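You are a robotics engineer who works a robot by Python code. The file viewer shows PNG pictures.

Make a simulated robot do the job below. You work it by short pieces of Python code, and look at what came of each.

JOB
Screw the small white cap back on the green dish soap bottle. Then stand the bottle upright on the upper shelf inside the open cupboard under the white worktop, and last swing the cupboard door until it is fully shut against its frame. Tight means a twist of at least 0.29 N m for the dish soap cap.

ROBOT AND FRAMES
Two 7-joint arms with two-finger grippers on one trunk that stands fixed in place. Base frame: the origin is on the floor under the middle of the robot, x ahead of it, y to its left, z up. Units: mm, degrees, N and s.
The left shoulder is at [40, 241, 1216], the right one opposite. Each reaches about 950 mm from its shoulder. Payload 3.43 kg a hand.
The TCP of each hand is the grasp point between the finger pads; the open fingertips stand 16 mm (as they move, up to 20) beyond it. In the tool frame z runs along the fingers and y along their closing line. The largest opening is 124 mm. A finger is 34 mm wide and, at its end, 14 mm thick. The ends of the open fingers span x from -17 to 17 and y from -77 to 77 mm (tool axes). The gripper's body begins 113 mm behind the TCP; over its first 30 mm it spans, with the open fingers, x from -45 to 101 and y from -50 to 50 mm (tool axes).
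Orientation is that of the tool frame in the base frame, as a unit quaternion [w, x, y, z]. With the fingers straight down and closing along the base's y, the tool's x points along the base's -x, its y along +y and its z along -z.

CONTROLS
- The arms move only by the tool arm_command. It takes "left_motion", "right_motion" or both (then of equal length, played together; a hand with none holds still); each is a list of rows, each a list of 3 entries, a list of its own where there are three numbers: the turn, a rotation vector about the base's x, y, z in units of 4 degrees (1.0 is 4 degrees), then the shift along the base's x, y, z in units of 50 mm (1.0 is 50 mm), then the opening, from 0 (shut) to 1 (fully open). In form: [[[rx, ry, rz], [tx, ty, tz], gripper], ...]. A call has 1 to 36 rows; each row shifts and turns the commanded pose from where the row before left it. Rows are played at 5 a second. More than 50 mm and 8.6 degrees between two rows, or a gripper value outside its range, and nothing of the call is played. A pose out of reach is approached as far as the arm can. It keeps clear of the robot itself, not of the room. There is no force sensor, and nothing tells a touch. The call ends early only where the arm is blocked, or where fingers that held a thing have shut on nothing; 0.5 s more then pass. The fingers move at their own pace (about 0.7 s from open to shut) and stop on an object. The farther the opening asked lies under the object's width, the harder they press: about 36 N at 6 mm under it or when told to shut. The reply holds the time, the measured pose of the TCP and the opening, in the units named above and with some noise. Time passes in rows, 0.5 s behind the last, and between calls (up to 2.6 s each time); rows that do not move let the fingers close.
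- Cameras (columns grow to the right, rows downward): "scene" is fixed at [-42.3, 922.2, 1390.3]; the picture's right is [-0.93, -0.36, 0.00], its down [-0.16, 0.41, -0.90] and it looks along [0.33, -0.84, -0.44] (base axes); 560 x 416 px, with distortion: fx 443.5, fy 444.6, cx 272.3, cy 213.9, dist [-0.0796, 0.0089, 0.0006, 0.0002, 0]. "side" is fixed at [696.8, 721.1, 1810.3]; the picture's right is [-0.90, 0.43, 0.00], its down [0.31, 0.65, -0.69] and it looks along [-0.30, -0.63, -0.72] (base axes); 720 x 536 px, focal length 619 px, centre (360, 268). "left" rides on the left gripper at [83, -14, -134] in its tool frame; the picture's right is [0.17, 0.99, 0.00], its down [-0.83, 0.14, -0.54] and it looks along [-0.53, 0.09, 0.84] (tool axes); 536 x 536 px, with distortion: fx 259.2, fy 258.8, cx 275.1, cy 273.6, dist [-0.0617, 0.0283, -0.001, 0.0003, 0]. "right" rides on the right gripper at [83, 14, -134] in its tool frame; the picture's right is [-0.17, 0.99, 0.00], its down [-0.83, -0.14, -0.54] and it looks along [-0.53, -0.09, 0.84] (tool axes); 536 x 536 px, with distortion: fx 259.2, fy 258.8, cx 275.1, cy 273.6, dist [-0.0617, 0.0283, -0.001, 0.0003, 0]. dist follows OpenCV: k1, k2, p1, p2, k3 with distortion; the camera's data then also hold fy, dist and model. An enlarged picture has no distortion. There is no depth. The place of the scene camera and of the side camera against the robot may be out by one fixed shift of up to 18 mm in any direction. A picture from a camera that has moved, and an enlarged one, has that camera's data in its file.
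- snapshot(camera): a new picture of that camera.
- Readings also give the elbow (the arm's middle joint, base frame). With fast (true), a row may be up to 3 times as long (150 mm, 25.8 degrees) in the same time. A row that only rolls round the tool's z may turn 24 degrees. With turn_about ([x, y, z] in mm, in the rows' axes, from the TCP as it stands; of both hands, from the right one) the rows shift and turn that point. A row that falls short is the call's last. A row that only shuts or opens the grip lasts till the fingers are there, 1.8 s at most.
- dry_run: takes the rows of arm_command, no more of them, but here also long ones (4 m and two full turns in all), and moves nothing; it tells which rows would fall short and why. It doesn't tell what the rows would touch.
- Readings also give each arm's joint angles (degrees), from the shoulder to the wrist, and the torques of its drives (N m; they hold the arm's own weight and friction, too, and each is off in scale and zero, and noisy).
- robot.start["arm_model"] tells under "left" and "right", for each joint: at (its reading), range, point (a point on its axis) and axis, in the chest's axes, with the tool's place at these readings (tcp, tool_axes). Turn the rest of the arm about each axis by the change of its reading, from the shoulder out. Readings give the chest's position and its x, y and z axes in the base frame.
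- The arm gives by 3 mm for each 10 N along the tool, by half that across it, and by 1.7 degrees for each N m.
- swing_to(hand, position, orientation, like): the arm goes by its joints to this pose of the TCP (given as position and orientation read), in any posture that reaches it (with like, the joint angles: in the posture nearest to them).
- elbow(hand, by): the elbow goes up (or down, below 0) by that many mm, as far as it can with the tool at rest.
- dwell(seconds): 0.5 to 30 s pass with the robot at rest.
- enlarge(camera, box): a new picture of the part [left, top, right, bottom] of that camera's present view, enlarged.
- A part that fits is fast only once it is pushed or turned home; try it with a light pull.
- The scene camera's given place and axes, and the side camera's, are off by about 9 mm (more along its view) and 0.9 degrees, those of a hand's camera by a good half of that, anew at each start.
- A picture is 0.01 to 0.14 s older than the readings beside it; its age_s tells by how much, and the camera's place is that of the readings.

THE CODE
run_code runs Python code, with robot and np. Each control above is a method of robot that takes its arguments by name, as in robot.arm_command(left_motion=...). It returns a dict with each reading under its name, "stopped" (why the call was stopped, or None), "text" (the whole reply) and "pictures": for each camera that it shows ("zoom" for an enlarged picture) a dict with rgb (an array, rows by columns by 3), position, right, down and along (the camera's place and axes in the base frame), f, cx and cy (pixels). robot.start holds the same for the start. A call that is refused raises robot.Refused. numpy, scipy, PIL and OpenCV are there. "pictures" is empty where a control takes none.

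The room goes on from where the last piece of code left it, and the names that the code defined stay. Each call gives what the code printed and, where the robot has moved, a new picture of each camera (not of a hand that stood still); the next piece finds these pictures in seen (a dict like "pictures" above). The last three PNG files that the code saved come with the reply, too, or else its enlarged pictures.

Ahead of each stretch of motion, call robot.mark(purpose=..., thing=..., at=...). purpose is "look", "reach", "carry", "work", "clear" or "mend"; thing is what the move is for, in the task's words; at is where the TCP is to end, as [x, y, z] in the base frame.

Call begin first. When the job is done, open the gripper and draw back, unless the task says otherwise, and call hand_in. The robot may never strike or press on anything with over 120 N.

Request:
begin()

```text
The code runs in /workdir/runs/start0.
time: 0.0
left_position: [329.1, 85.6, 1323.5]
left_orientation: [0.0, 0.039, 0.999, 0.0]
left_width: 124.2
left_joint angles: [128.5, 28.4, -74.7, 103.6, -102.4, 143.0, -152.3]
left_joint torques: [20.82, -0.48, 4.91, -3.91, -0.01, 0.03, 0.0]
left_elbow: [299.4, 388.2, 1433.8]
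right_position: [291.5, -177.7, 1319.0]
right_orientation: [0.0, 0.039, 0.999, 0.0]
right_width: 123.8
right_joint angles: [129.4, 43.2, -71.5, 114.1, -104.0, 151.7, -151.5]
right_joint torques: [12.21, -3.8, 6.13, -5.88, 0.03, -0.04, -0.02]
right_elbow: [254.6, -468.5, 1407.2]
chest position: [-0.4, 0.2, 1215.5]
chest axes: [[1.0, 0.0, 0.0], [0.0, 1.0, 0.0], [0.0, 0.0, 1.0]]
at 0 s; pictures: scene, right, left, side
```

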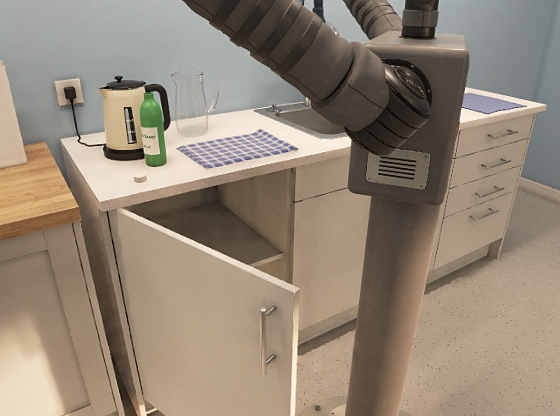

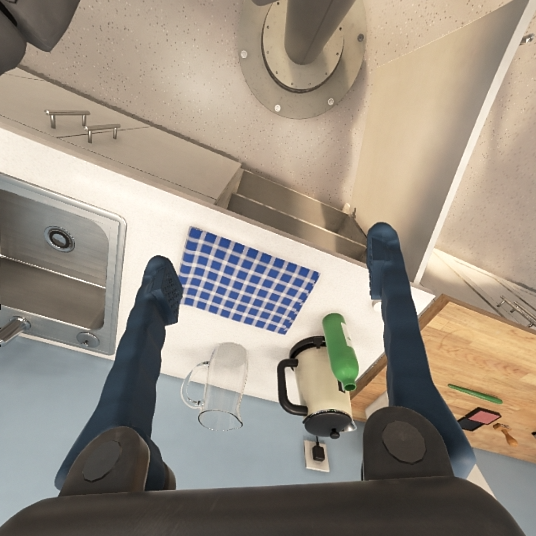

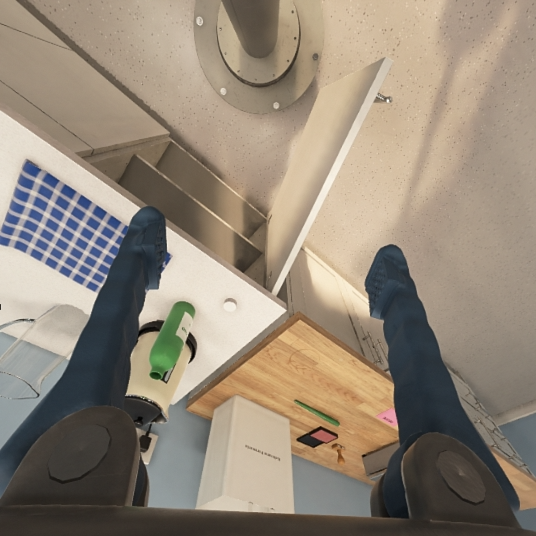

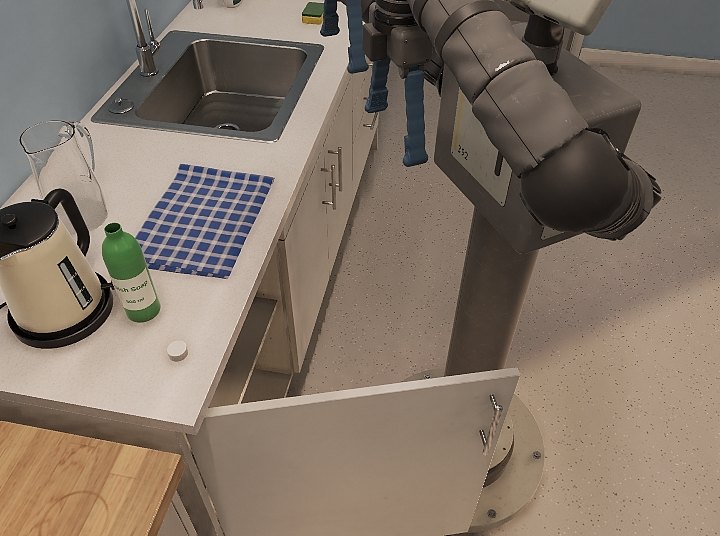

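```python
import json
s=robot.start
print(s.keys())
for k,v in s.items():
    if k not in('pictures','text'): print(k,v)
for k,p in s['pictures'].items():
    print(k,{a:(b if a!='rgb' else b.shape) for a,b in p.items()})
print([m for m in dir(robot) if not m.startswith('_')])
```

```text
dict_keys(['stopped', 'text', 'time', 'left_position', 'left_orientation', 'left_width', 'left_joint angles', 'left_joint torques', 'left_elbow', 'right_position', 'right_orientation', 'right_width', 'right_joint angles', 'right_joint torques', 'right_elbow', 'chest position', 'chest axes', 'pictures', 'arm_model'])
stopped None
time 0.0
left_position [329.1, 85.6, 1323.5]
left_orientation [0.0, 0.039, 0.999, 0.0]
left_width 124.2
left_joint angles [128.5, 28.4, -74.7, 103.6, -102.4, 143.0, -152.3]
left_joint torques [20.82, -0.48, 4.91, -3.91, -0.01, 0.03, 0.0]
left_elbow [299.4, 388.2, 1433.8]
right_position [291.5, -177.7, 1319.0]
right_orientation [0.0, 0.039, 0.999, 0.0]
right_width 123.8
right_joint angles [129.4, 43.2, -71.5, 114.1, -104.0, 151.7, -151.5]
right_joint torques [12.21, -3.8, 6.13, -5.88, 0.03, -0.04, -0.02]
right_elbow [254.6, -468.5, 1407.2]
chest position [-0.4, 0.2, 1215.5]
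chest axes [[1.0, 0.0, 0.0], [0.0, 1.0, 0.0], [0.0, 0.0, 1.0]]
arm_model {'left': {'at': [128.52, 28.36, -74.67, 103.58, -102.43, 143.03, -152.28], 'range': [[-66.0, 170.0], [-23.0, 147.0], [-147.0, 147.0], [2.0, 144.0], [-164.0, 164.0], [-164.0, 164.0], [-172.0, 172.0]], 'point': [[40.0, 168.3, 0.0], [40.0, 241.2, 0.0], [115.7, 293.4, 60.2], [298.2, 388.7, 216.1], [323.4, 297.2, 273.6], [329.4, 85.4, 352.8], [329.4, 85.3, 297.8]], 'axis': [[0.0, -1.0, 0.0], [-0.6228, 0.0, 0.7824], [-0.6885, -0.475, -0.548], [0.6989, -0.2327, -0.6763], [-0.0267, 0.9364, -0.3498], [0.4608, 0.7338, 0.4993], [0.0004, 0.001, 1.0]], 'slides': [False, False, False, False, False, False, False], 'tcp': [329.3, 85.1, 107.8], 'tool_axes': [[-0.997, 0.0769, 0.0003], [0.0769, 0.997, -0.001], [-0.0004, -0.001, -1.0]]}, 'right': {'at': [129.41, 43.15, -71.47, 114.1, -103.97, 151.74, -151.51], 'range': [[-66.0, 170.0], [-23.0, 147.0], [-147.0, 147.0], [2.0, 144.0], [-164.0, 164.0], [-164.0, 164.0], [-172.0, 172.0]], 'point': [[40.0, -168.4, 0.0], [40.0, -241.3, 0.0], [101.9, -316.4, 50.9], [255.8, -470.2, 190.2], [280.3, -383.9, 255.5], [290.1, -177.8, 348.4], [290.0, -177.8, 293.4]], 'axis': [[0.0, -1.0, 0.0], [0.6348, 0.0, -0.7727], [0.5637, -0.684, 0.4631], [-0.7698, -0.2318, 0.5947], [0.0432, 0.9107, 0.4109], [-0.3526, 0.7913, -0.4995], [-0.0004, 0.0006, -1.0]], 'slides': [False, False, False, False, False, False, False], 'tcp': [290.0, -177.7, 103.4], 'tool_axes': [[-0.997, 0.078, 0.0005], [0.078, 0.997, 0.0006], [-0.0004, 0.0006, -1.0]]}}
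scene {'position': array([ -42.3,  922.2, 1390.3]), 'right': array([-0.9315, -0.3637,  0.    ]), 'down': array([-0.1596,  0.4087, -0.8986]), 'along': array([ 0.3268, -0.8371, -0.4387]), 'f': 443.5, 'cx': 272.3, 'cy': 213.9, 'fy': 444.6, 'dist': array([-0.0796,  0.0089,  0.0006,  0.0002,  0.    ]), 'model': 'radial', 'age_s': 0.089, 'rgb': (416, 560, 3)}
right {'position': array([ 208. , -155.5, 1453.6]), 'right': array([ 2.410e-01,  9.705e-01, -3.000e-04]), 'down': array([ 0.8178, -0.2029,  0.5384]), 'along': array([ 0.5225, -0.13  , -0.8427]), 'f': 259.2, 'cx': 275.1, 'cy': 273.6, 'fy': 258.8, 'dist': array([-0.0617,  0.0283, -0.001 ,  0.0003,  0.    ]), 'model': 'radial', 'age_s': 0.098, 'rgb': (536, 536, 3)}
left {'position': array([ 245.5,   78.5, 1457.3]), 'right': array([-0.0883,  0.9961, -0.0011]), 'down': array([0.8383, 0.0749, 0.54  ]), 'along': array([ 0.538 ,  0.0468, -0.8416]), 'f': 259.2, 'cx': 275.1, 'cy': 273.6, 'fy': 258.8, 'dist': array([-0.0617,  0.0283, -0.001 ,  0.0003,  0.    ]), 'model': 'radial', 'age_s': 0.07, 'rgb': (536, 536, 3)}
side {'position': array([ 696.8,  721.1, 1810.3]), 'right': array([-0.904 ,  0.4276,  0.    ]), 'down': array([ 0.3082,  0.6515, -0.6932]), 'along': array([-0.2964, -0.6266, -0.7207]), 'f': 618.6, 'cx': 360.0, 'cy': 268.0, 'age_s': 0.088, 'rgb': (536, 720, 3)}
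['Refused', 'start']
at 0 s; pictures: none, as the robot has not moved
```

```python
from PIL import Image
import cv2
from scipy.spatial.transform import Rotation as Rot
def save(rgb,name): Image.fromarray(np.asarray(rgb).astype(np.uint8)).save(name)
Z={}
def zoom(cam,box,name):
    r=robot.enlarge(camera=cam,box=box)
    p=r['pictures']['zoom']; Z[name]=p; save(p['rgb'],name+'.png')
    print(name,{a:(b if a!='rgb' else b.shape) for a,b in p.items()})
    return p
zoom('side',[70,205,230,375],'side_b')
zoom('scene',[100,80,210,190],'scene_b')
zoom('left',[135,280,250,395],'left_b')
```

```text
side_b {'position': array([ 696.8,  721.1, 1810.3]), 'right': array([-0.904 ,  0.4276,  0.    ]), 'down': array([ 0.3082,  0.6515, -0.6932]), 'along': array([-0.2964, -0.6266, -0.7207]), 'f': 1950.5, 'cx': 1022.1, 'cy': 198.6, 'age_s': 0.088, 'rgb': (536, 720, 3)}
scene_b {'position': array([ -42.3,  922.2, 1390.3]), 'right': array([-0.9315, -0.3637,  0.    ]), 'down': array([-0.1596,  0.4087, -0.8986]), 'along': array([ 0.3268, -0.8371, -0.4387]), 'f': 1630.8, 'cx': 717.9, 'cy': 501.4, 'age_s': 0.089, 'rgb': (414, 560, 3)}
left_b {'position': array([ 245.5,   78.5, 1457.3]), 'right': array([-0.0883,  0.9961, -0.0011]), 'down': array([0.8383, 0.0749, 0.54  ]), 'along': array([ 0.538 ,  0.0468, -0.8416]), 'f': 1168.6, 'cx': 649.1, 'cy': -28.6, 'age_s': 0.07, 'rgb': (536, 536, 3)}
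at 0 s; pictures: side_b.png, scene_b.png, left_b.png
```

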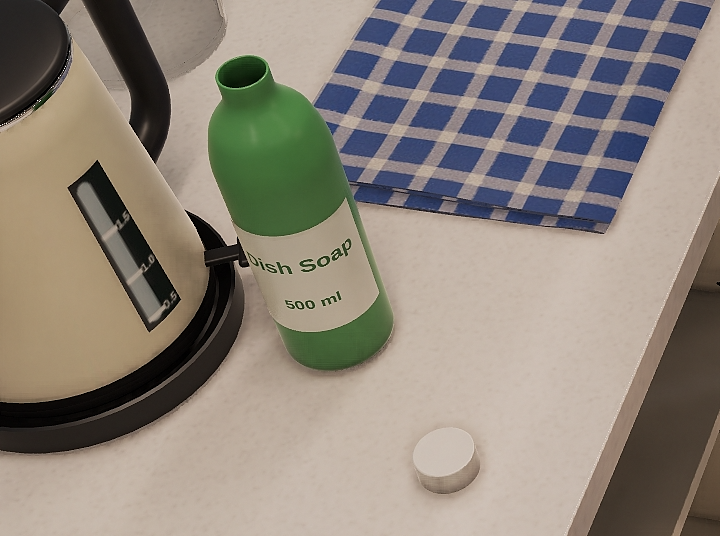

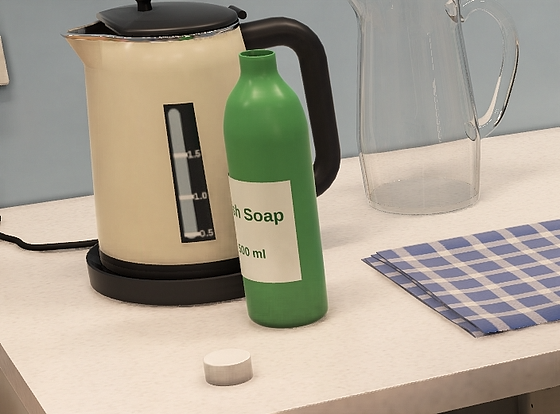

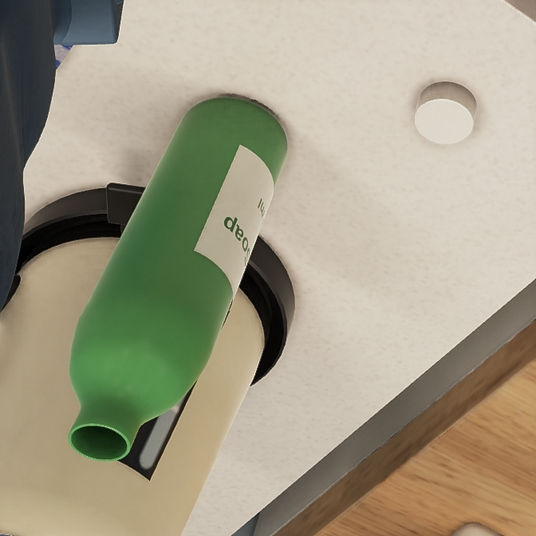

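```python
zoom('right',[290,290,410,410],'right_b')
zoom('scene',[90,150,330,416],'scene_c')
zoom('left',[70,110,320,360],'left_c')
```

```text
right_b {'position': array([ 208. , -155.5, 1453.6]), 'right': array([ 2.410e-01,  9.705e-01, -3.000e-04]), 'down': array([ 0.8178, -0.2029,  0.5384]), 'along': array([ 0.5225, -0.13  , -0.8427]), 'f': 1119.1, 'cx': -63.6, 'cy': -71.1, 'age_s': 0.098, 'rgb': (536, 536, 3)}
scene_c {'position': array([ -42.3,  922.2, 1390.3]), 'right': array([-0.9315, -0.3637,  0.    ]), 'down': array([-0.1596,  0.4087, -0.8986]), 'along': array([ 0.3268, -0.8371, -0.4387]), 'f': 673.0, 'cx': 378.0, 'cy': 98.3, 'age_s': 0.089, 'rgb': (414, 560, 3)}
left_c {'position': array([ 245.5,   78.5, 1457.3]), 'right': array([-0.0883,  0.9961, -0.0011]), 'down': array([0.8383, 0.0749, 0.54  ]), 'along': array([ 0.538 ,  0.0468, -0.8416]), 'f': 536.8, 'cx': 440.2, 'cy': 350.3, 'age_s': 0.07, 'rgb': (536, 536, 3)}
at 0 s; pictures: right_b.png, scene_c.png, left_c.png
```

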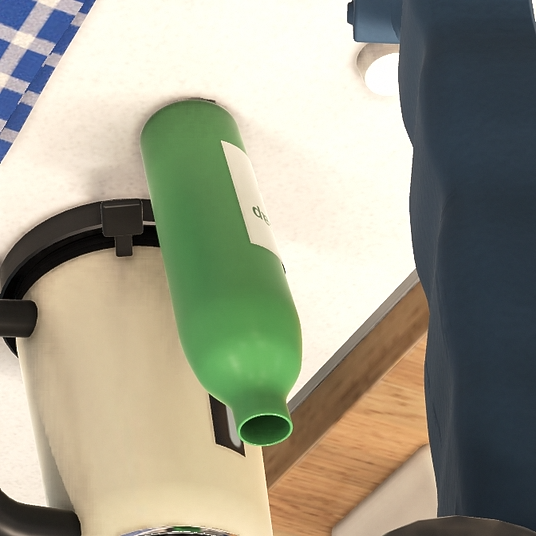

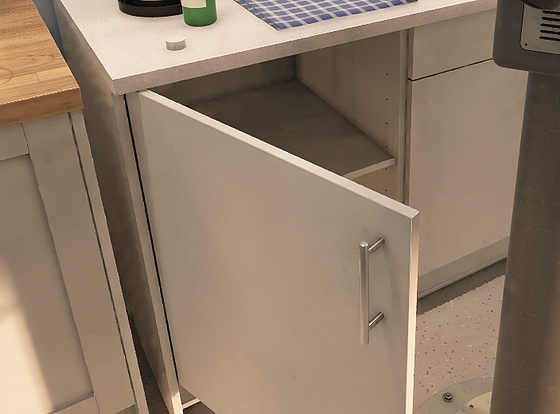

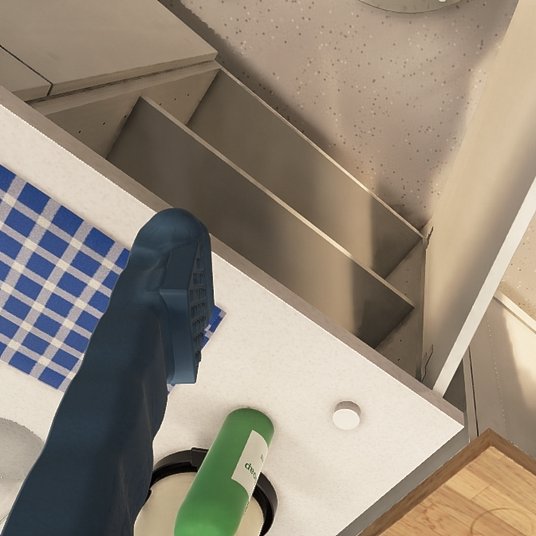

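```python
zoom('right',[200,120,460,380],'right_c')
zoom('side',[150,220,390,460],'side_c')
zoom('side',[380,330,580,530],'side_d')
```

```text
right_c {'position': array([ 208. , -155.5, 1453.6]), 'right': array([ 2.410e-01,  9.705e-01, -3.000e-04]), 'down': array([ 0.8178, -0.2029,  0.5384]), 'along': array([ 0.5225, -0.13  , -0.8427]), 'f': 517.2, 'cx': 154.1, 'cy': 316.3, 'age_s': 0.098, 'rgb': (536, 536, 3)}
side_c {'position': array([ 696.8,  721.1, 1810.3]), 'right': array([-0.904 ,  0.4276,  0.    ]), 'down': array([ 0.3082,  0.6515, -0.6932]), 'along': array([-0.2964, -0.6266, -0.7207]), 'f': 1381.6, 'cx': 561.0, 'cy': 107.2, 'age_s': 0.088, 'rgb': (536, 720, 3)}
side_d {'position': array([ 696.8,  721.1, 1810.3]), 'right': array([-0.904 ,  0.4276,  0.    ]), 'down': array([ 0.3082,  0.6515, -0.6932]), 'along': array([-0.2964, -0.6266, -0.7207]), 'f': 1657.9, 'cx': 38.4, 'cy': -166.2, 'age_s': 0.088, 'rgb': (536, 720, 3)}
at 0 s; pictures: right_c.png, side_c.png, side_d.png
```

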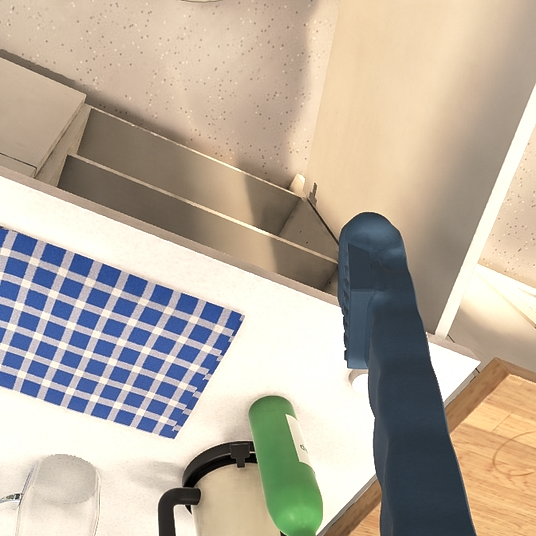

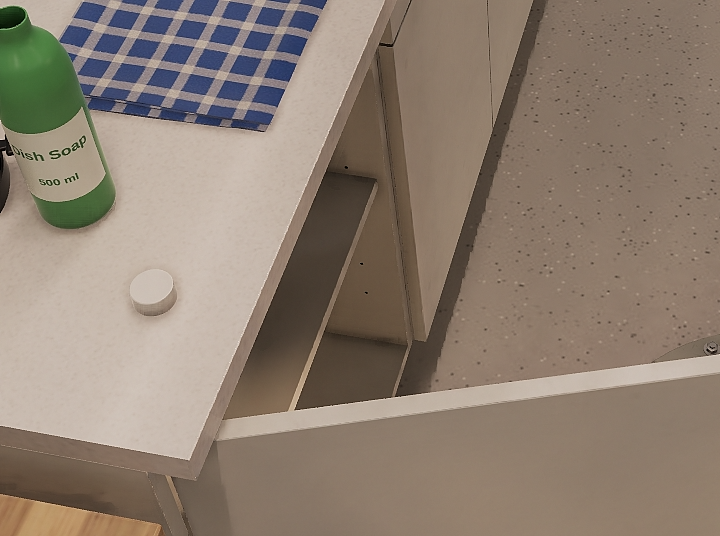

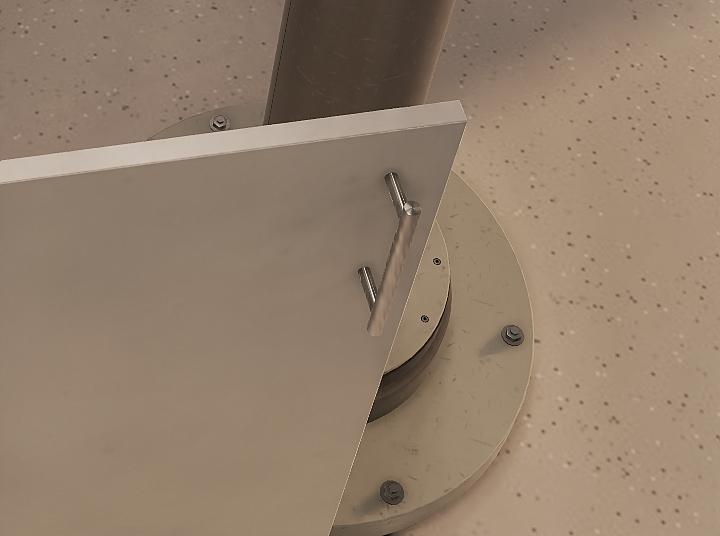

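```python
np.set_printoptions(precision=1,suppress=True,linewidth=160)
for k in s['pictures']: Z[k+'0']=s['pictures'][k]
def camR(p):
    R=np.array([p['right'],p['down'],p['along']],float).T
    U,_,Vt=np.linalg.svd(R); return U@Vt
def norm_uv(p,uv):
    fx=p['f']; fy=p.get('fy',fx)
    if p.get('dist') is not None:
        K=np.array([[fx,0,p['cx']],[0,fy,p['cy']],[0,0,1.]])
        return cv2.undistortPointsIter(np.array([[uv]],float),K,np.array(p['dist'],float),None,None,(3,50,1e-9))[0,0]
    return np.array([(uv[0]-p['cx'])/fx,(uv[1]-p['cy'])/fy])
def ray(p,uv):
    n=norm_uv(p,uv); d=camR(p)@np.array([n[0],n[1],1.]); return np.array(p['position'],float),d/np.linalg.norm(d)
def proj(p,X):
    X=np.atleast_2d(np.array(X,float)); c=(X-p['position'])@camR(p)
    x=c[:,0]/c[:,2]; y=c[:,1]/c[:,2]
    if p.get('dist') is not None:
        k1,k2,p1,p2,k3=p['dist']; r2=x*x+y*y; g=1+k1*r2+k2*r2*r2+k3*r2**3
        x,y=x*g+2*p1*x*y+p2*(r2+2*x*x), y*g+p1*(r2+2*y*y)+2*p2*x*y
    return np.stack([p['f']*x+p['cx'],p.get('fy',p['f'])*y+p['cy']],1)
def tri(obs,verbose=True,name=''):
    A=np.zeros((3,3));b=np.zeros(3);rs=[]
    for n,uv in obs:
        o,d=ray(Z[n] if isinstance(n,str) else n,uv); M=np.eye(3)-np.outer(d,d); A+=M;b+=M@o; rs.append((o,M))
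    X=np.linalg.solve(A,b)
    if verbose: print(name,X,'res',np.array([np.linalg.norm(M@(X-o)) for o,M in rs]))
    return X
def onz(p,uv,z):
    o,d=ray(Z[p] if isinstance(p,str) else p,uv); return o+d*(z-o[2])/d[2]
OBS={
'mouth':[('side_b',(242,71.5)),('scene_b',(257,53)),('left_b',(99.5,442)),('right_b',(265,429))],
'cap':[('side_b',(443.5,451.5)),('scene_b',(227.5,357.5)),('left_b',(444,121.5))],
'wt_corner':[('side_c',(190,461)),('scene_c',(112,80)),('left_c',(463,426)),('right_c',(480,361))],
'door_tip_out':[('side_d',(467,120)),('scene_c',(412,216)),('left0',(392,60))],
'shelf_r':[('side_c',(376,179)),('scene_c',(395,158)),('left_c',(141,97)),('right_c',(68,154))],
'cloth1':[('side_c',(266,131)),('scene_c',(278,30)),('left_c',(227,314)),('right_c',(244,316))],
'floor_r':[('side_c',(407,346)),('left_c',(220,67)),('right_c',(91,107))],
}
for k,v in OBS.items(): tri(v,name=k)
```

```text
mouth [ 734.9 -123.  1135.6] res [ 7.7 18.9 10.4 11.2]
cap [703.5   0.4 944. ] res [ 7.4 12.8 14.2]
wt_corner [714.2 152.8 924.7] res [ 7.7 15.  11.9  8.8]
door_tip_out [163.3 273.2 890.7] res [10.7  6.2 11.9]
shelf_r [ 415.5 -364.5  555.5] res [17.1 10.  13.1  9.3]
cloth1 [ 568.  -133.   931.2] res [11.6 15.3 11.5  9. ]
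floor_r [ 406.4 -369.8  171.8] res [13.4 14.2 13.3]
at 0 s; pictures: none, as the robot has not moved
```

```python
zoom('side',[120,150,290,290],'side_cl')
zoom('scene',[170,110,305,185],'scene_cl')
zoom('right',[170,205,330,365],'right_cl')
```

```text
side_cl {'position': array([ 696.8,  721.1, 1810.3]), 'right': array([-0.9,  0.4,  0. ]), 'down': array([ 0.3,  0.7, -0.7]), 'along': array([-0.3, -0.6, -0.7]), 'f': 2368.5, 'cx': 953.4, 'cy': 451.8, 'age_s': 0.088, 'rgb': (536, 720, 3)}
scene_cl {'position': array([ -42.3,  922.2, 1390.3]), 'right': array([-0.9, -0.4,  0. ]), 'down': array([-0.2,  0.4, -0.9]), 'along': array([ 0.3, -0.8, -0.4]), 'f': 1824.8, 'cx': 424.8, 'cy': 481.3, 'age_s': 0.089, 'rgb': (414, 560, 3)}
right_cl {'position': array([ 208. , -155.5, 1453.6]), 'right': array([ 0.2,  1. , -0. ]), 'down': array([ 0.8, -0.2,  0.5]), 'along': array([ 0.5, -0.1, -0.8]), 'f': 853.8, 'cx': 352.7, 'cy': 228.9, 'age_s': 0.098, 'rgb': (536, 536, 3)}
at 0 s; pictures: side_cl.png, scene_cl.png, right_cl.png
```

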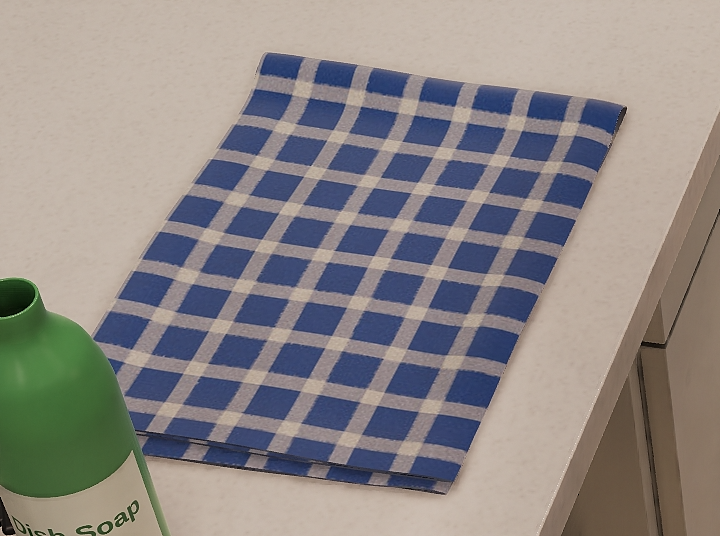

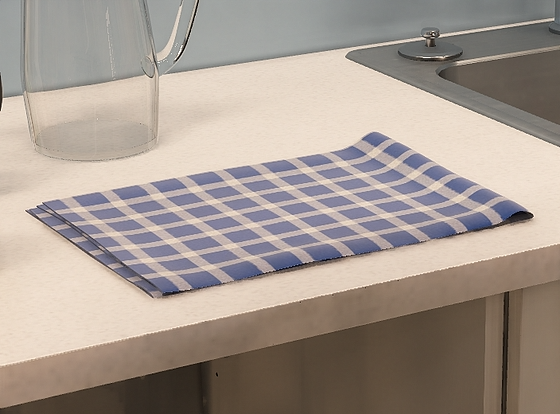

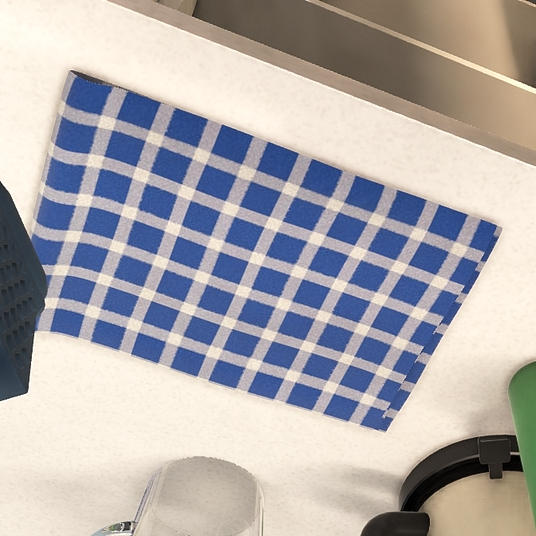

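```python
zoom('left',[180,0,400,140],'left_base')
zoom('right',[225,0,385,140],'right_base')
zoom('side',[300,0,480,180],'side_f')
```

```text
left_base {'position': array([ 245.5,   78.5, 1457.3]), 'right': array([-0.1,  1. , -0. ]), 'down': array([0.8, 0.1, 0.5]), 'along': array([ 0.5,  0. , -0.8]), 'f': 612.0, 'cx': 231.8, 'cy': 672.7, 'age_s': 0.07, 'rgb': (536, 536, 3)}
right_base {'position': array([ 208. , -155.5, 1453.6]), 'right': array([ 0.2,  1. , -0. ]), 'down': array([ 0.8, -0.2,  0.5]), 'along': array([ 0.5, -0.1, -0.8]), 'f': 841.5, 'cx': 168.1, 'cy': 924.9, 'age_s': 0.098, 'rgb': (536, 536, 3)}
side_f {'position': array([ 696.8,  721.1, 1810.3]), 'right': array([-0.9,  0.4,  0. ]), 'down': array([ 0.3,  0.7, -0.7]), 'along': array([-0.3, -0.6, -0.7]), 'f': 1842.1, 'cx': 270.7, 'cy': 798.0, 'age_s': 0.088, 'rgb': (536, 720, 3)}
at 0 s; pictures: left_base.png, right_base.png, side_f.png
```

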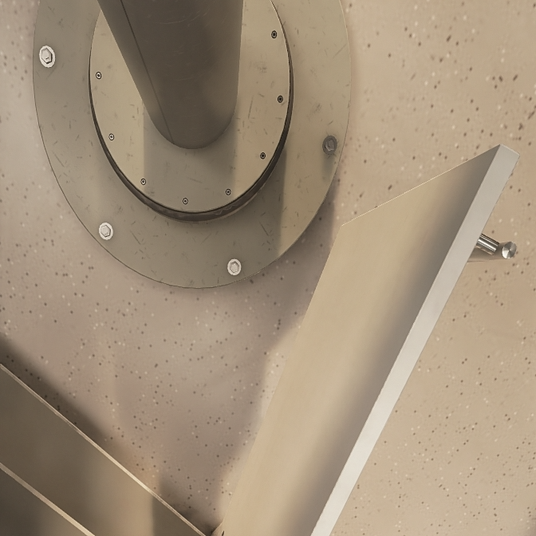

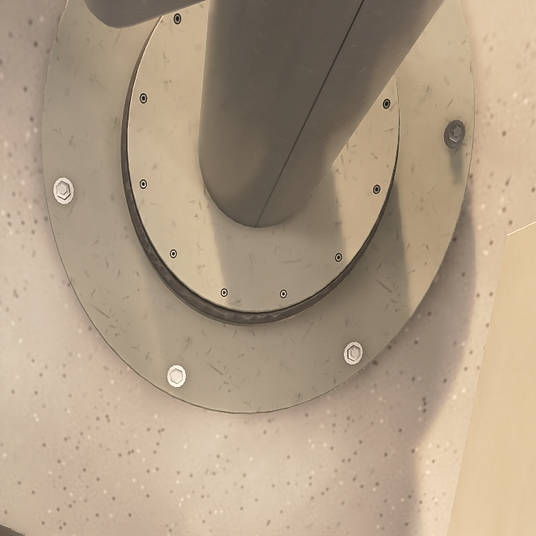

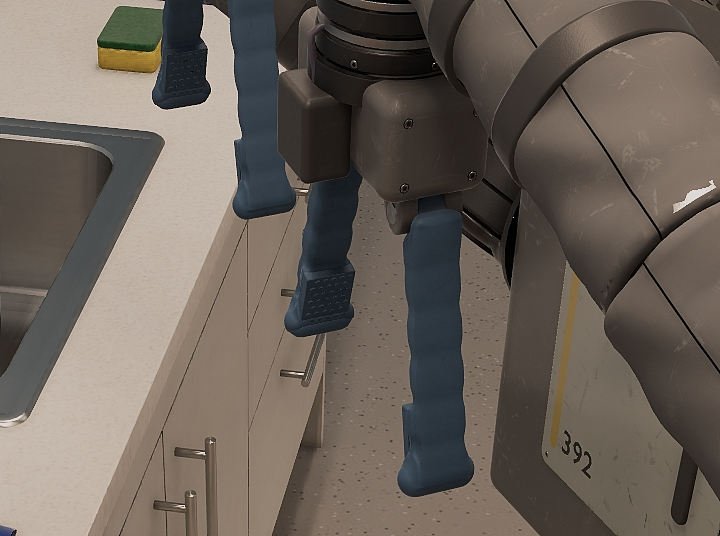

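```python
zoom('left',[0,150,140,300],'left_cl')
zoom('scene',[240,270,380,416],'scene_d')
zoom('left',[225,215,345,335],'left_h')
```

```text
left_cl {'position': array([ 245.5,   78.5, 1457.3]), 'right': array([-0.1,  1. , -0. ]), 'down': array([0.8, 0.1, 0.5]), 'along': array([ 0.5,  0. , -0.8]), 'f': 893.8, 'cx': 982.4, 'cy': 440.3, 'age_s': 0.07, 'rgb': (536, 536, 3)}
scene_d {'position': array([ -42.3,  922.2, 1390.3]), 'right': array([-0.9, -0.4,  0. ]), 'down': array([-0.2,  0.4, -0.9]), 'along': array([ 0.3, -0.8, -0.4]), 'f': 1224.8, 'cx': 173.4, 'cy': -154.8, 'age_s': 0.089, 'rgb': (414, 560, 3)}
left_h {'position': array([ 245.5,   78.5, 1457.3]), 'right': array([-0.1,  1. , -0. ]), 'down': array([0.8, 0.1, 0.5]), 'along': array([ 0.5,  0. , -0.8]), 'f': 1148.1, 'cx': 223.6, 'cy': 261.4, 'age_s': 0.07, 'rgb': (536, 536, 3)}
at 0 s; pictures: left_cl.png, scene_d.png, left_h.png
```

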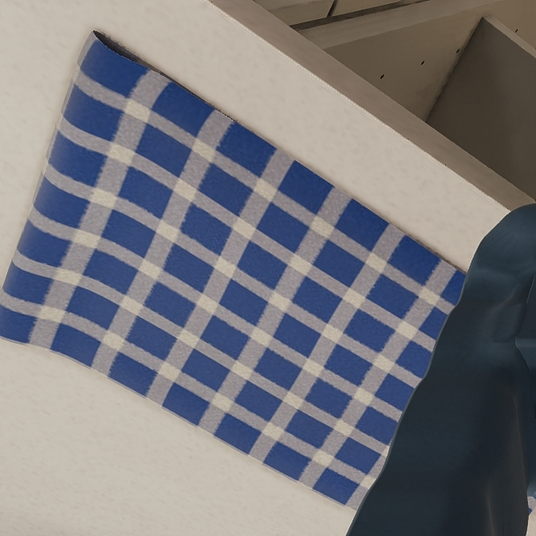

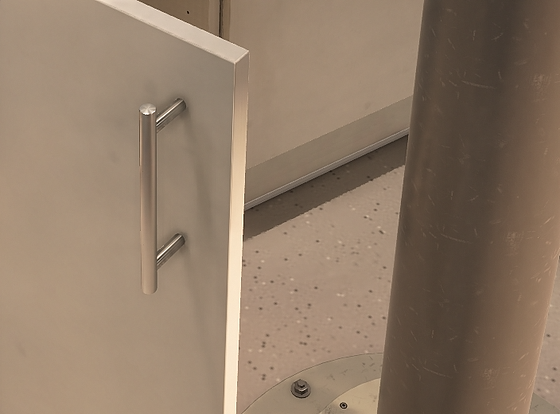

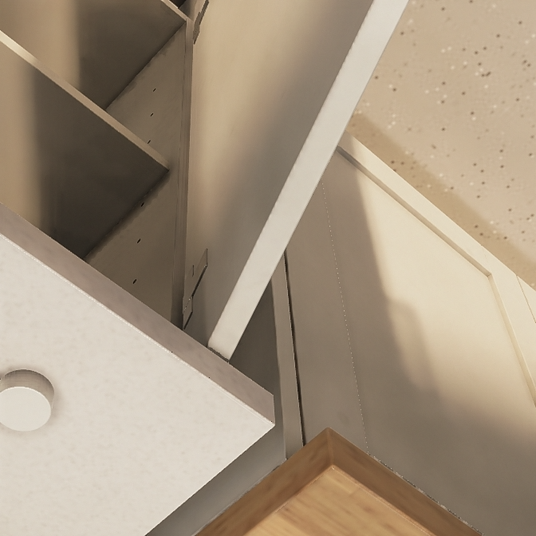

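```python
zoom('scene',[200,155,330,285],'scene_e')
zoom('scene',[55,170,165,250],'scene_h')
zoom('right',[456,0,536,80],'right_d')
```

```text
scene_e {'position': array([ -42.3,  922.2, 1390.3]), 'right': array([-0.9, -0.4,  0. ]), 'down': array([-0.2,  0.4, -0.9]), 'along': array([ 0.3, -0.8, -0.4]), 'f': 1409.2, 'cx': 303.3, 'cy': 187.3, 'age_s': 0.089, 'rgb': (414, 560, 3)}
scene_h {'position': array([ -42.3,  922.2, 1390.3]), 'right': array([-0.9, -0.4,  0. ]), 'down': array([-0.2,  0.4, -0.9]), 'along': array([ 0.3, -0.8, -0.4]), 'f': 2177.5, 'cx': 1089.1, 'cy': 226.6, 'age_s': 0.089, 'rgb': (414, 560, 3)}
right_d {'position': array([ 208. , -155.5, 1453.6]), 'right': array([ 0.2,  1. , -0. ]), 'down': array([ 0.8, -0.2,  0.5]), 'along': array([ 0.5, -0.1, -0.8]), 'f': 1692.5, 'cx': -1206.7, 'cy': 1827.5, 'age_s': 0.098, 'rgb': (536, 536, 3)}
at 0 s; pictures: scene_e.png, scene_h.png, right_d.png
```

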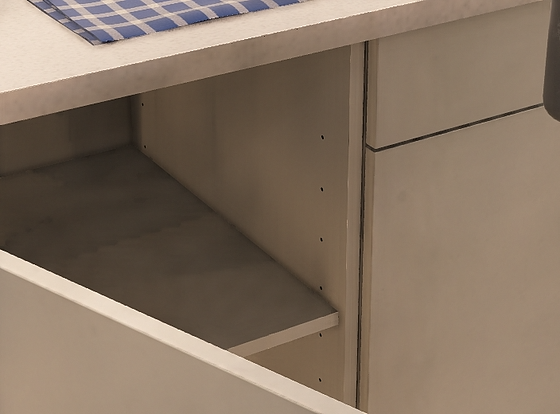

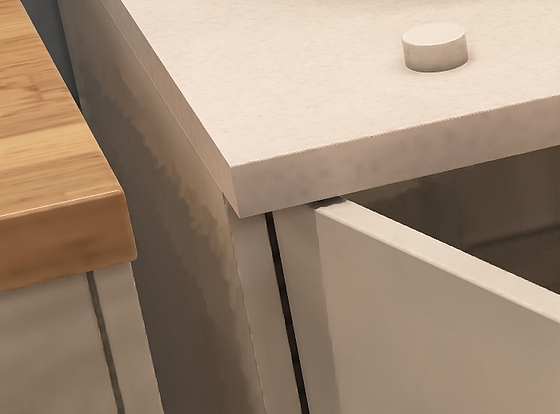

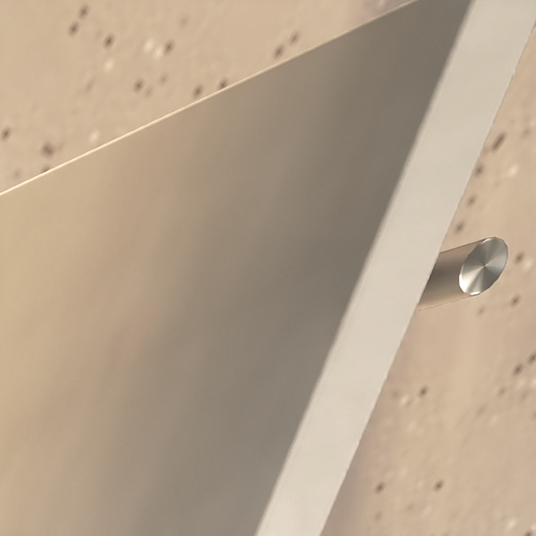

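```python
from scipy.optimize import least_squares
OBS={
'mouth':[('side_b',(242,71.5)),('scene_b',(257,53)),('left_b',(99.5,442)),('right_b',(265,429))],
'cap':[('side_b',(443.5,451.5)),('scene_h',(433.5,33.5)),('left_b',(444,121.5))],
'wt_corner':[('side_c',(190,461)),('scene_h',(231,166)),('left_h',(274,425)),('right_c',(480,361))],
'wt_corner_lo':[('side_c',(196,480)),('scene_h',(240,218)),('left_h',(273,395))],
'door_tip_out':[('side_d',(467,120)),('scene_d',(235,63)),('left_base',(518,154))],
'door_tip_in':[('side_d',(459,100)),('scene_d',(249,51)),('left_base',(501,144))],
'handle_top':[('side_d',(412,208.5)),('scene_d',(147.5,109)),('left_base',(509.5,250)),('right_d',(483.5,266))],
'shelf_r':[('side_c',(376,179)),('scene_e',(338,312)),('left_cl',(484,16)),('right_c',(68,154))],
'cloth1':[('side_cl',(447,494)),('scene_cl',(156,298)),('right_cl',(502,227))],
'cloth00':[('side_cl',(570,128)),('right_cl',(107,122)),('left_cl',(137,110))],
'cloth05':[('side_cl',(303,89)),('right_cl',(50,311)),('left_cl',(51,314))],
'cloth80':[('side_cl',(410,448)),('right_cl',(461,250))],
'cloth84':[('side_cl',(170,410)),('right_cl',(384,371))],
'cloth50':[('side_cl',(474,320)),('right_cl',(334,204)),('left_cl',(375,262))],
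'cloth55':[('side_cl',(187,275)),('right_cl',(253,363)),('left_cl',(321,459))],
'floor_r':[('side_c',(407,346)),('left_c',(220,67)),('right_c',(91,107))],
'boltA':[('left_base',(47,56)),('right_base',(63,190))],
'boltB':[('left_base',(105.5,231)),('right_base',(176,376))],
'boltC':[('left_base',(234,267)),('right_base',(353.5,353))],
'boltD':[('left_base',(330,144)),('right_base',(456,132))],
}
for k,v in OBS.items(): tri(v,name=k)
print(onz('side_d',(219,121),30),onz('side_d',(513,333),30),onz('side_d',(392,491),30),onz('scene_d',(300,385),30))
```

```text
mouth [ 734.9 -123.  1135.6] res [ 7.7 18.9 10.4 11.2]
cap [703.5   0.6 944.5] res [ 7.4 13.1 14.5]
wt_corner [713.8 152.9 925.4] res [ 8.1 14.6 10.9  8.9]
wt_corner_lo [717.1 151.5 898.2] res [ 6.  11.6 14.1]
door_tip_out [163.4 274.3 889.7] res [ 9.8  5.2 11.1]
door_tip_in [159.1 259.5 890.9] res [10.1  4.9 10.8]
handle_top [215.7 300.8 855.1] res [11.3  6.  10.4  4.2]
shelf_r [ 415.2 -364.2  555.8] res [17.4 10.5 14.9  9. ]
cloth1 [ 570.8 -131.   932.8] res [ 9.8 11.7 12.9]
cloth00 [ 415.  -391.1  919.5] res [ 9.3  9.5 10.8]
cloth05 [ 552.8 -497.1  921.9] res [ 6.3  9.2 12.3]
cloth80 [ 582.1 -167.   922.5] res [6.9 6.9]
cloth84 [ 689.3 -251.   919.2] res [6.9 6.9]
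cloth50 [ 509.8 -265.2  918. ] res [16.  19.9 29.7]
cloth55 [ 654.4 -361.7  916. ] res [ 7.2 10.5  9.4]
floor_r [ 406.4 -369.8  171.8] res [13.4 14.2 13.3]
boltA [ -11.1 -227.2  173.6] res [2.8 2.8]
boltB [ 196.7 -142.9  178.6] res [2. 2.]
boltC [227.6  79.  176.4] res [1.3 1.3]
boltD [ 49.9 217.6 173.5] res [1. 1.]
[ -26.3 -268.1   30. ] [-188.9  131.    30. ] [ 40.4 225.4  30. ] [ 218.8 -209.6   30. ]
at 0 s; pictures: none, as the robot has not moved
```

```python
OBS['cloth50'][2]=('left_cl',(432,297))
OBS['boltA'].append(('side_d',(219,121))); OBS['boltD'].append(('side_d',(392,491))); OBS['boltB'].append(('scene_d',(300,385)))
def q2R(q): return Rot.from_quat([q[1],q[2],q[3],q[0]]).as_matrix()
def R2q(R):
    q=Rot.from_matrix(R).as_quat(); return [float(q[3]),float(q[0]),float(q[1]),float(q[2])]
CAMS=['scene','side','left','right']
def camof(n):
    for c in CAMS:
        if n.startswith(c): return c
COR={c:np.zeros(6) for c in CAMS}
def cor(n,C=None,p=None):
    C=COR if C is None else C
    p=Z[n] if p is None else p; c=C[camof(n)]; R=camR(p); q=dict(p)
    q['position']=np.array(p['position'])+R@c[3:]; R2=R@Rot.from_rotvec(np.radians(c[:3])).as_matrix()
    q['right'],q['down'],q['along']=R2.T; return q
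RL=q2R(s['left_orientation']);RR=q2R(s['right_orientation']);PL=np.array(s['left_position']);PR=np.array(s['right_position'])
KNOWN=[('side_f',(437,486),PL+RL@[0,70,16],3.),('side_f',(321,327),PL+RL@[0,-70,16],3.),('side_f',(265,210),PR+RR@[0,70,16],3.),('side_f',(182,101),PR+RR@[0,-70,16],3.)]
def BA(OBS,KNOWN,extra=None,X0=None):
    names=list(OBS)
    x0=np.concatenate([np.concatenate([COR[c] for c in CAMS])]+[tri([(cor(n),uv) for n,uv in OBS[k]],False) for k in names])
    def unpack(x): return {c:x[6*i:6*i+6] for i,c in enumerate(CAMS)},{k:x[24+3*i:27+3*i] for i,k in enumerate(names)}
    def f(x):
        C,P=unpack(x); r=[]; cache={}
        def g(n):
            if n not in cache: cache[n]=cor(n,C)
            return cache[n]
        for k in names:
            for n,uv in OBS[k]:
                p=g(n); d=np.linalg.norm(P[k]-p['position'])
                sig=np.hypot(1.2,0.4*p['f']/d)
                r+=list((proj(p,P[k])[0]-uv)/sig)
        for n,uv,X,sg in KNOWN:
            p=g(n); r+=list((proj(p,X)[0]-uv)*np.linalg.norm(X-p['position'])/p['f']/sg)
        for c in CAMS:
            r+=list(C[c][:3]/(0.6 if c[0]=='s' else 0.35))+list(C[c][3:]/(10 if c[0]=='s' else 3.2))
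        if extra: r+=extra(P)
        return np.array(r)
    sol=least_squares(f,x0,loss='soft_l1',f_scale=2.)
    C,P=unpack(sol.x); cov=np.linalg.inv(sol.jac.T@sol.jac); sd=np.sqrt(np.diag(cov)); Cs,Ps=unpack(sd)
    for c in CAMS: print(c,np.round(C[c],2).tolist(),np.round(Cs[c],2).tolist())
    for k in names: print(k,P[k],'sd',Ps[k],'px',np.array([np.linalg.norm(proj(cor(n,C),P[k])[0]-uv) for n,uv in OBS[k]]))
    for n,uv,X,sg in KNOWN: print(n,proj(cor(n,C),X)[0]-uv)
    return C,P
def extra(P):
    r=[]
    r+=list((P['wt_corner'][:2]-P['wt_corner_lo'][:2])/1.)
    r+=list((P['boltA'][:2]+P['boltD'][:2])/2.)
    r+=list((P['boltA'][:2]+P['boltC'][:2]-P['boltB'][:2])/2.)
    r+=[(P['boltA'][2]-P[k][2])/1.5 for k in('boltB','boltC','boltD')]
    r+=[(P['cloth1'][2]-P['wt_corner'][2]-1)/1.5,(P['cloth50'][2]-P['cloth55'][2])/2]
    return r
COR,P=BA(OBS,KNOWN,extra)
```

```text
scene [-0.92, 0.05, -0.05, 4.04, 15.15, 1.28] [0.16, 0.2, 0.16, 3.89, 4.31, 5.51]
side [0.06, 0.27, -0.14, 7.03, 9.75, -7.26] [0.14, 0.15, 0.18, 3.38, 3.17, 5.78]
left [0.12, 0.61, 0.08, -1.0, 2.57, 11.84] [0.11, 0.16, 0.16, 1.98, 1.86, 1.63]
right [-0.07, -0.38, -0.16, -0.03, -2.84, 1.08] [0.11, 0.16, 0.16, 2.35, 1.89, 1.8]
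mouth [ 736.9 -122.5 1117.2] sd [3.2 2.6 2.1] px [0.2 0.4 0.3 0.1]
cap [702.8   4.7 921.6] sd [3.2 2.3 2.9] px [0.2 0.1 0.2]
wt_corner [715.9 157.6 904.8] sd [3.4 2.4 2.9] px [0.9 0.5 0.8 0.5]
wt_corner_lo [716.1 157.7 875.9] sd [3.5 2.4 3.1] px [0.7 0.4 0.4]
door_tip_out [156.1 284.6 869.5] sd [1.5 2.1 3.8] px [0.4 0.8 0.6]
door_tip_in [151.7 269.5 870.4] sd [1.5 2.  3.8] px [0.2 0.2 0.1]
handle_top [210.4 310.7 834.1] sd [1.6 2.2 3.8] px [0.8 0.3 0.5 0.1]
shelf_r [ 414.4 -373.4  514.9] sd [2.5 3.4 6.2] px [0.9 0.2 0.8 0.2]
cloth1 [ 569.3 -133.7  905.8] sd [2.5 2.3 3.1] px [0.4 0.6 0.2]
cloth00 [ 414.  -387.4  912.5] sd [2.1 3.2 3.7] px [0.3 0.4 0.2]
cloth05 [ 550.6 -492.8  914.1] sd [2.9 4.1 3.7] px [1.7 7.  1. ]
cloth80 [ 578.3 -167.2  912.5] sd [2.6 2.4 3.2] px [0.1 0.1]
cloth84 [ 686.  -251.8  909.8] sd [3.2 3.  3.2] px [0. 0.]
cloth50 [ 517.9 -250.3  909.7] sd [2.4 2.6 3.3] px [1.1 1.4 1.8]
cloth55 [ 653.2 -357.3  909.2] sd [3.2 3.4 3.3] px [0.8 1.3 1.6]
floor_r [ 404.4 -369.5  151.9] sd [ 3.   4.2 10.2] px [0.5 0.4 0.4]
boltA [ -33.1 -244.6   41.1] sd [1.4 1.9 9.5] px [0.6 0.2 0.7]
boltB [ 195.2 -151.6   41. ] sd [2.  2.2 9.5] px [0.1 0.1 0.2]
boltC [228.7  92.9  41.1] sd [2.  1.8 9.6] px [0.4 0.2]
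boltD [ 33.2 244.8  40.9] sd [1.4 1.9 9.5] px [0.8 0.2 0.3]
side_f [-0.3  1.3]
side_f [-0.5  2.5]
side_f [-1.7  4.5]
side_f [-1.7  3.7]
at 0 s; pictures: none, as the robot has not moved
```

```python
a=zoom('left',[100,195,210,305],'left_f1');b=zoom('left',[330,230,440,340],'left_f2')
c=zoom('right',[110,235,220,345],'right_f1');d=zoom('right',[325,205,435,315],'right_f2')
save(np.hstack([a['rgb'],b['rgb']]),'lf.png');save(np.hstack([c['rgb'],d['rgb']]),'rf.png')
g=lambda im:(255*(im/255.)**0.55)
save(g(np.hstack([a['rgb'],b['rgb']])),'lf.png');save(g(np.hstack([c['rgb'],d['rgb']])),'rf.png')
save(g(np.hstack([Z['left0']['rgb'],Z['right0']['rgb']])),'both.png')
```

```text
left_f1 {'position': array([ 245.5,   78.5, 1457.3]), 'right': array([-0.1,  1. , -0. ]), 'down': array([0.8, 0.1, 0.5]), 'along': array([ 0.5,  0. , -0.8]), 'f': 1213.6, 'cx': 842.0, 'cy': 380.8, 'age_s': 0.07, 'rgb': (536, 536, 3)}
left_f2 {'position': array([ 245.5,   78.5, 1457.3]), 'right': array([-0.1,  1. , -0. ]), 'down': array([0.8, 0.1, 0.5]), 'along': array([ 0.5,  0. , -0.8]), 'f': 1219.9, 'cx': -259.1, 'cy': 212.0, 'age_s': 0.07, 'rgb': (536, 536, 3)}
right_f1 {'position': array([ 208. , -155.5, 1453.6]), 'right': array([ 0.2,  1. , -0. ]), 'down': array([ 0.8, -0.2,  0.5]), 'along': array([ 0.5, -0.1, -0.8]), 'f': 1217.2, 'cx': 795.5, 'cy': 187.8, 'age_s': 0.098, 'rgb': (536, 536, 3)}
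right_f2 {'position': array([ 208. , -155.5, 1453.6]), 'right': array([ 0.2,  1. , -0. ]), 'down': array([ 0.8, -0.2,  0.5]), 'along': array([ 0.5, -0.1, -0.8]), 'f': 1224.5, 'cx': -236.4, 'cy': 333.2, 'age_s': 0.098, 'rgb': (536, 536, 3)}
at 0 s; pictures: lf.png, rf.png, both.png
```

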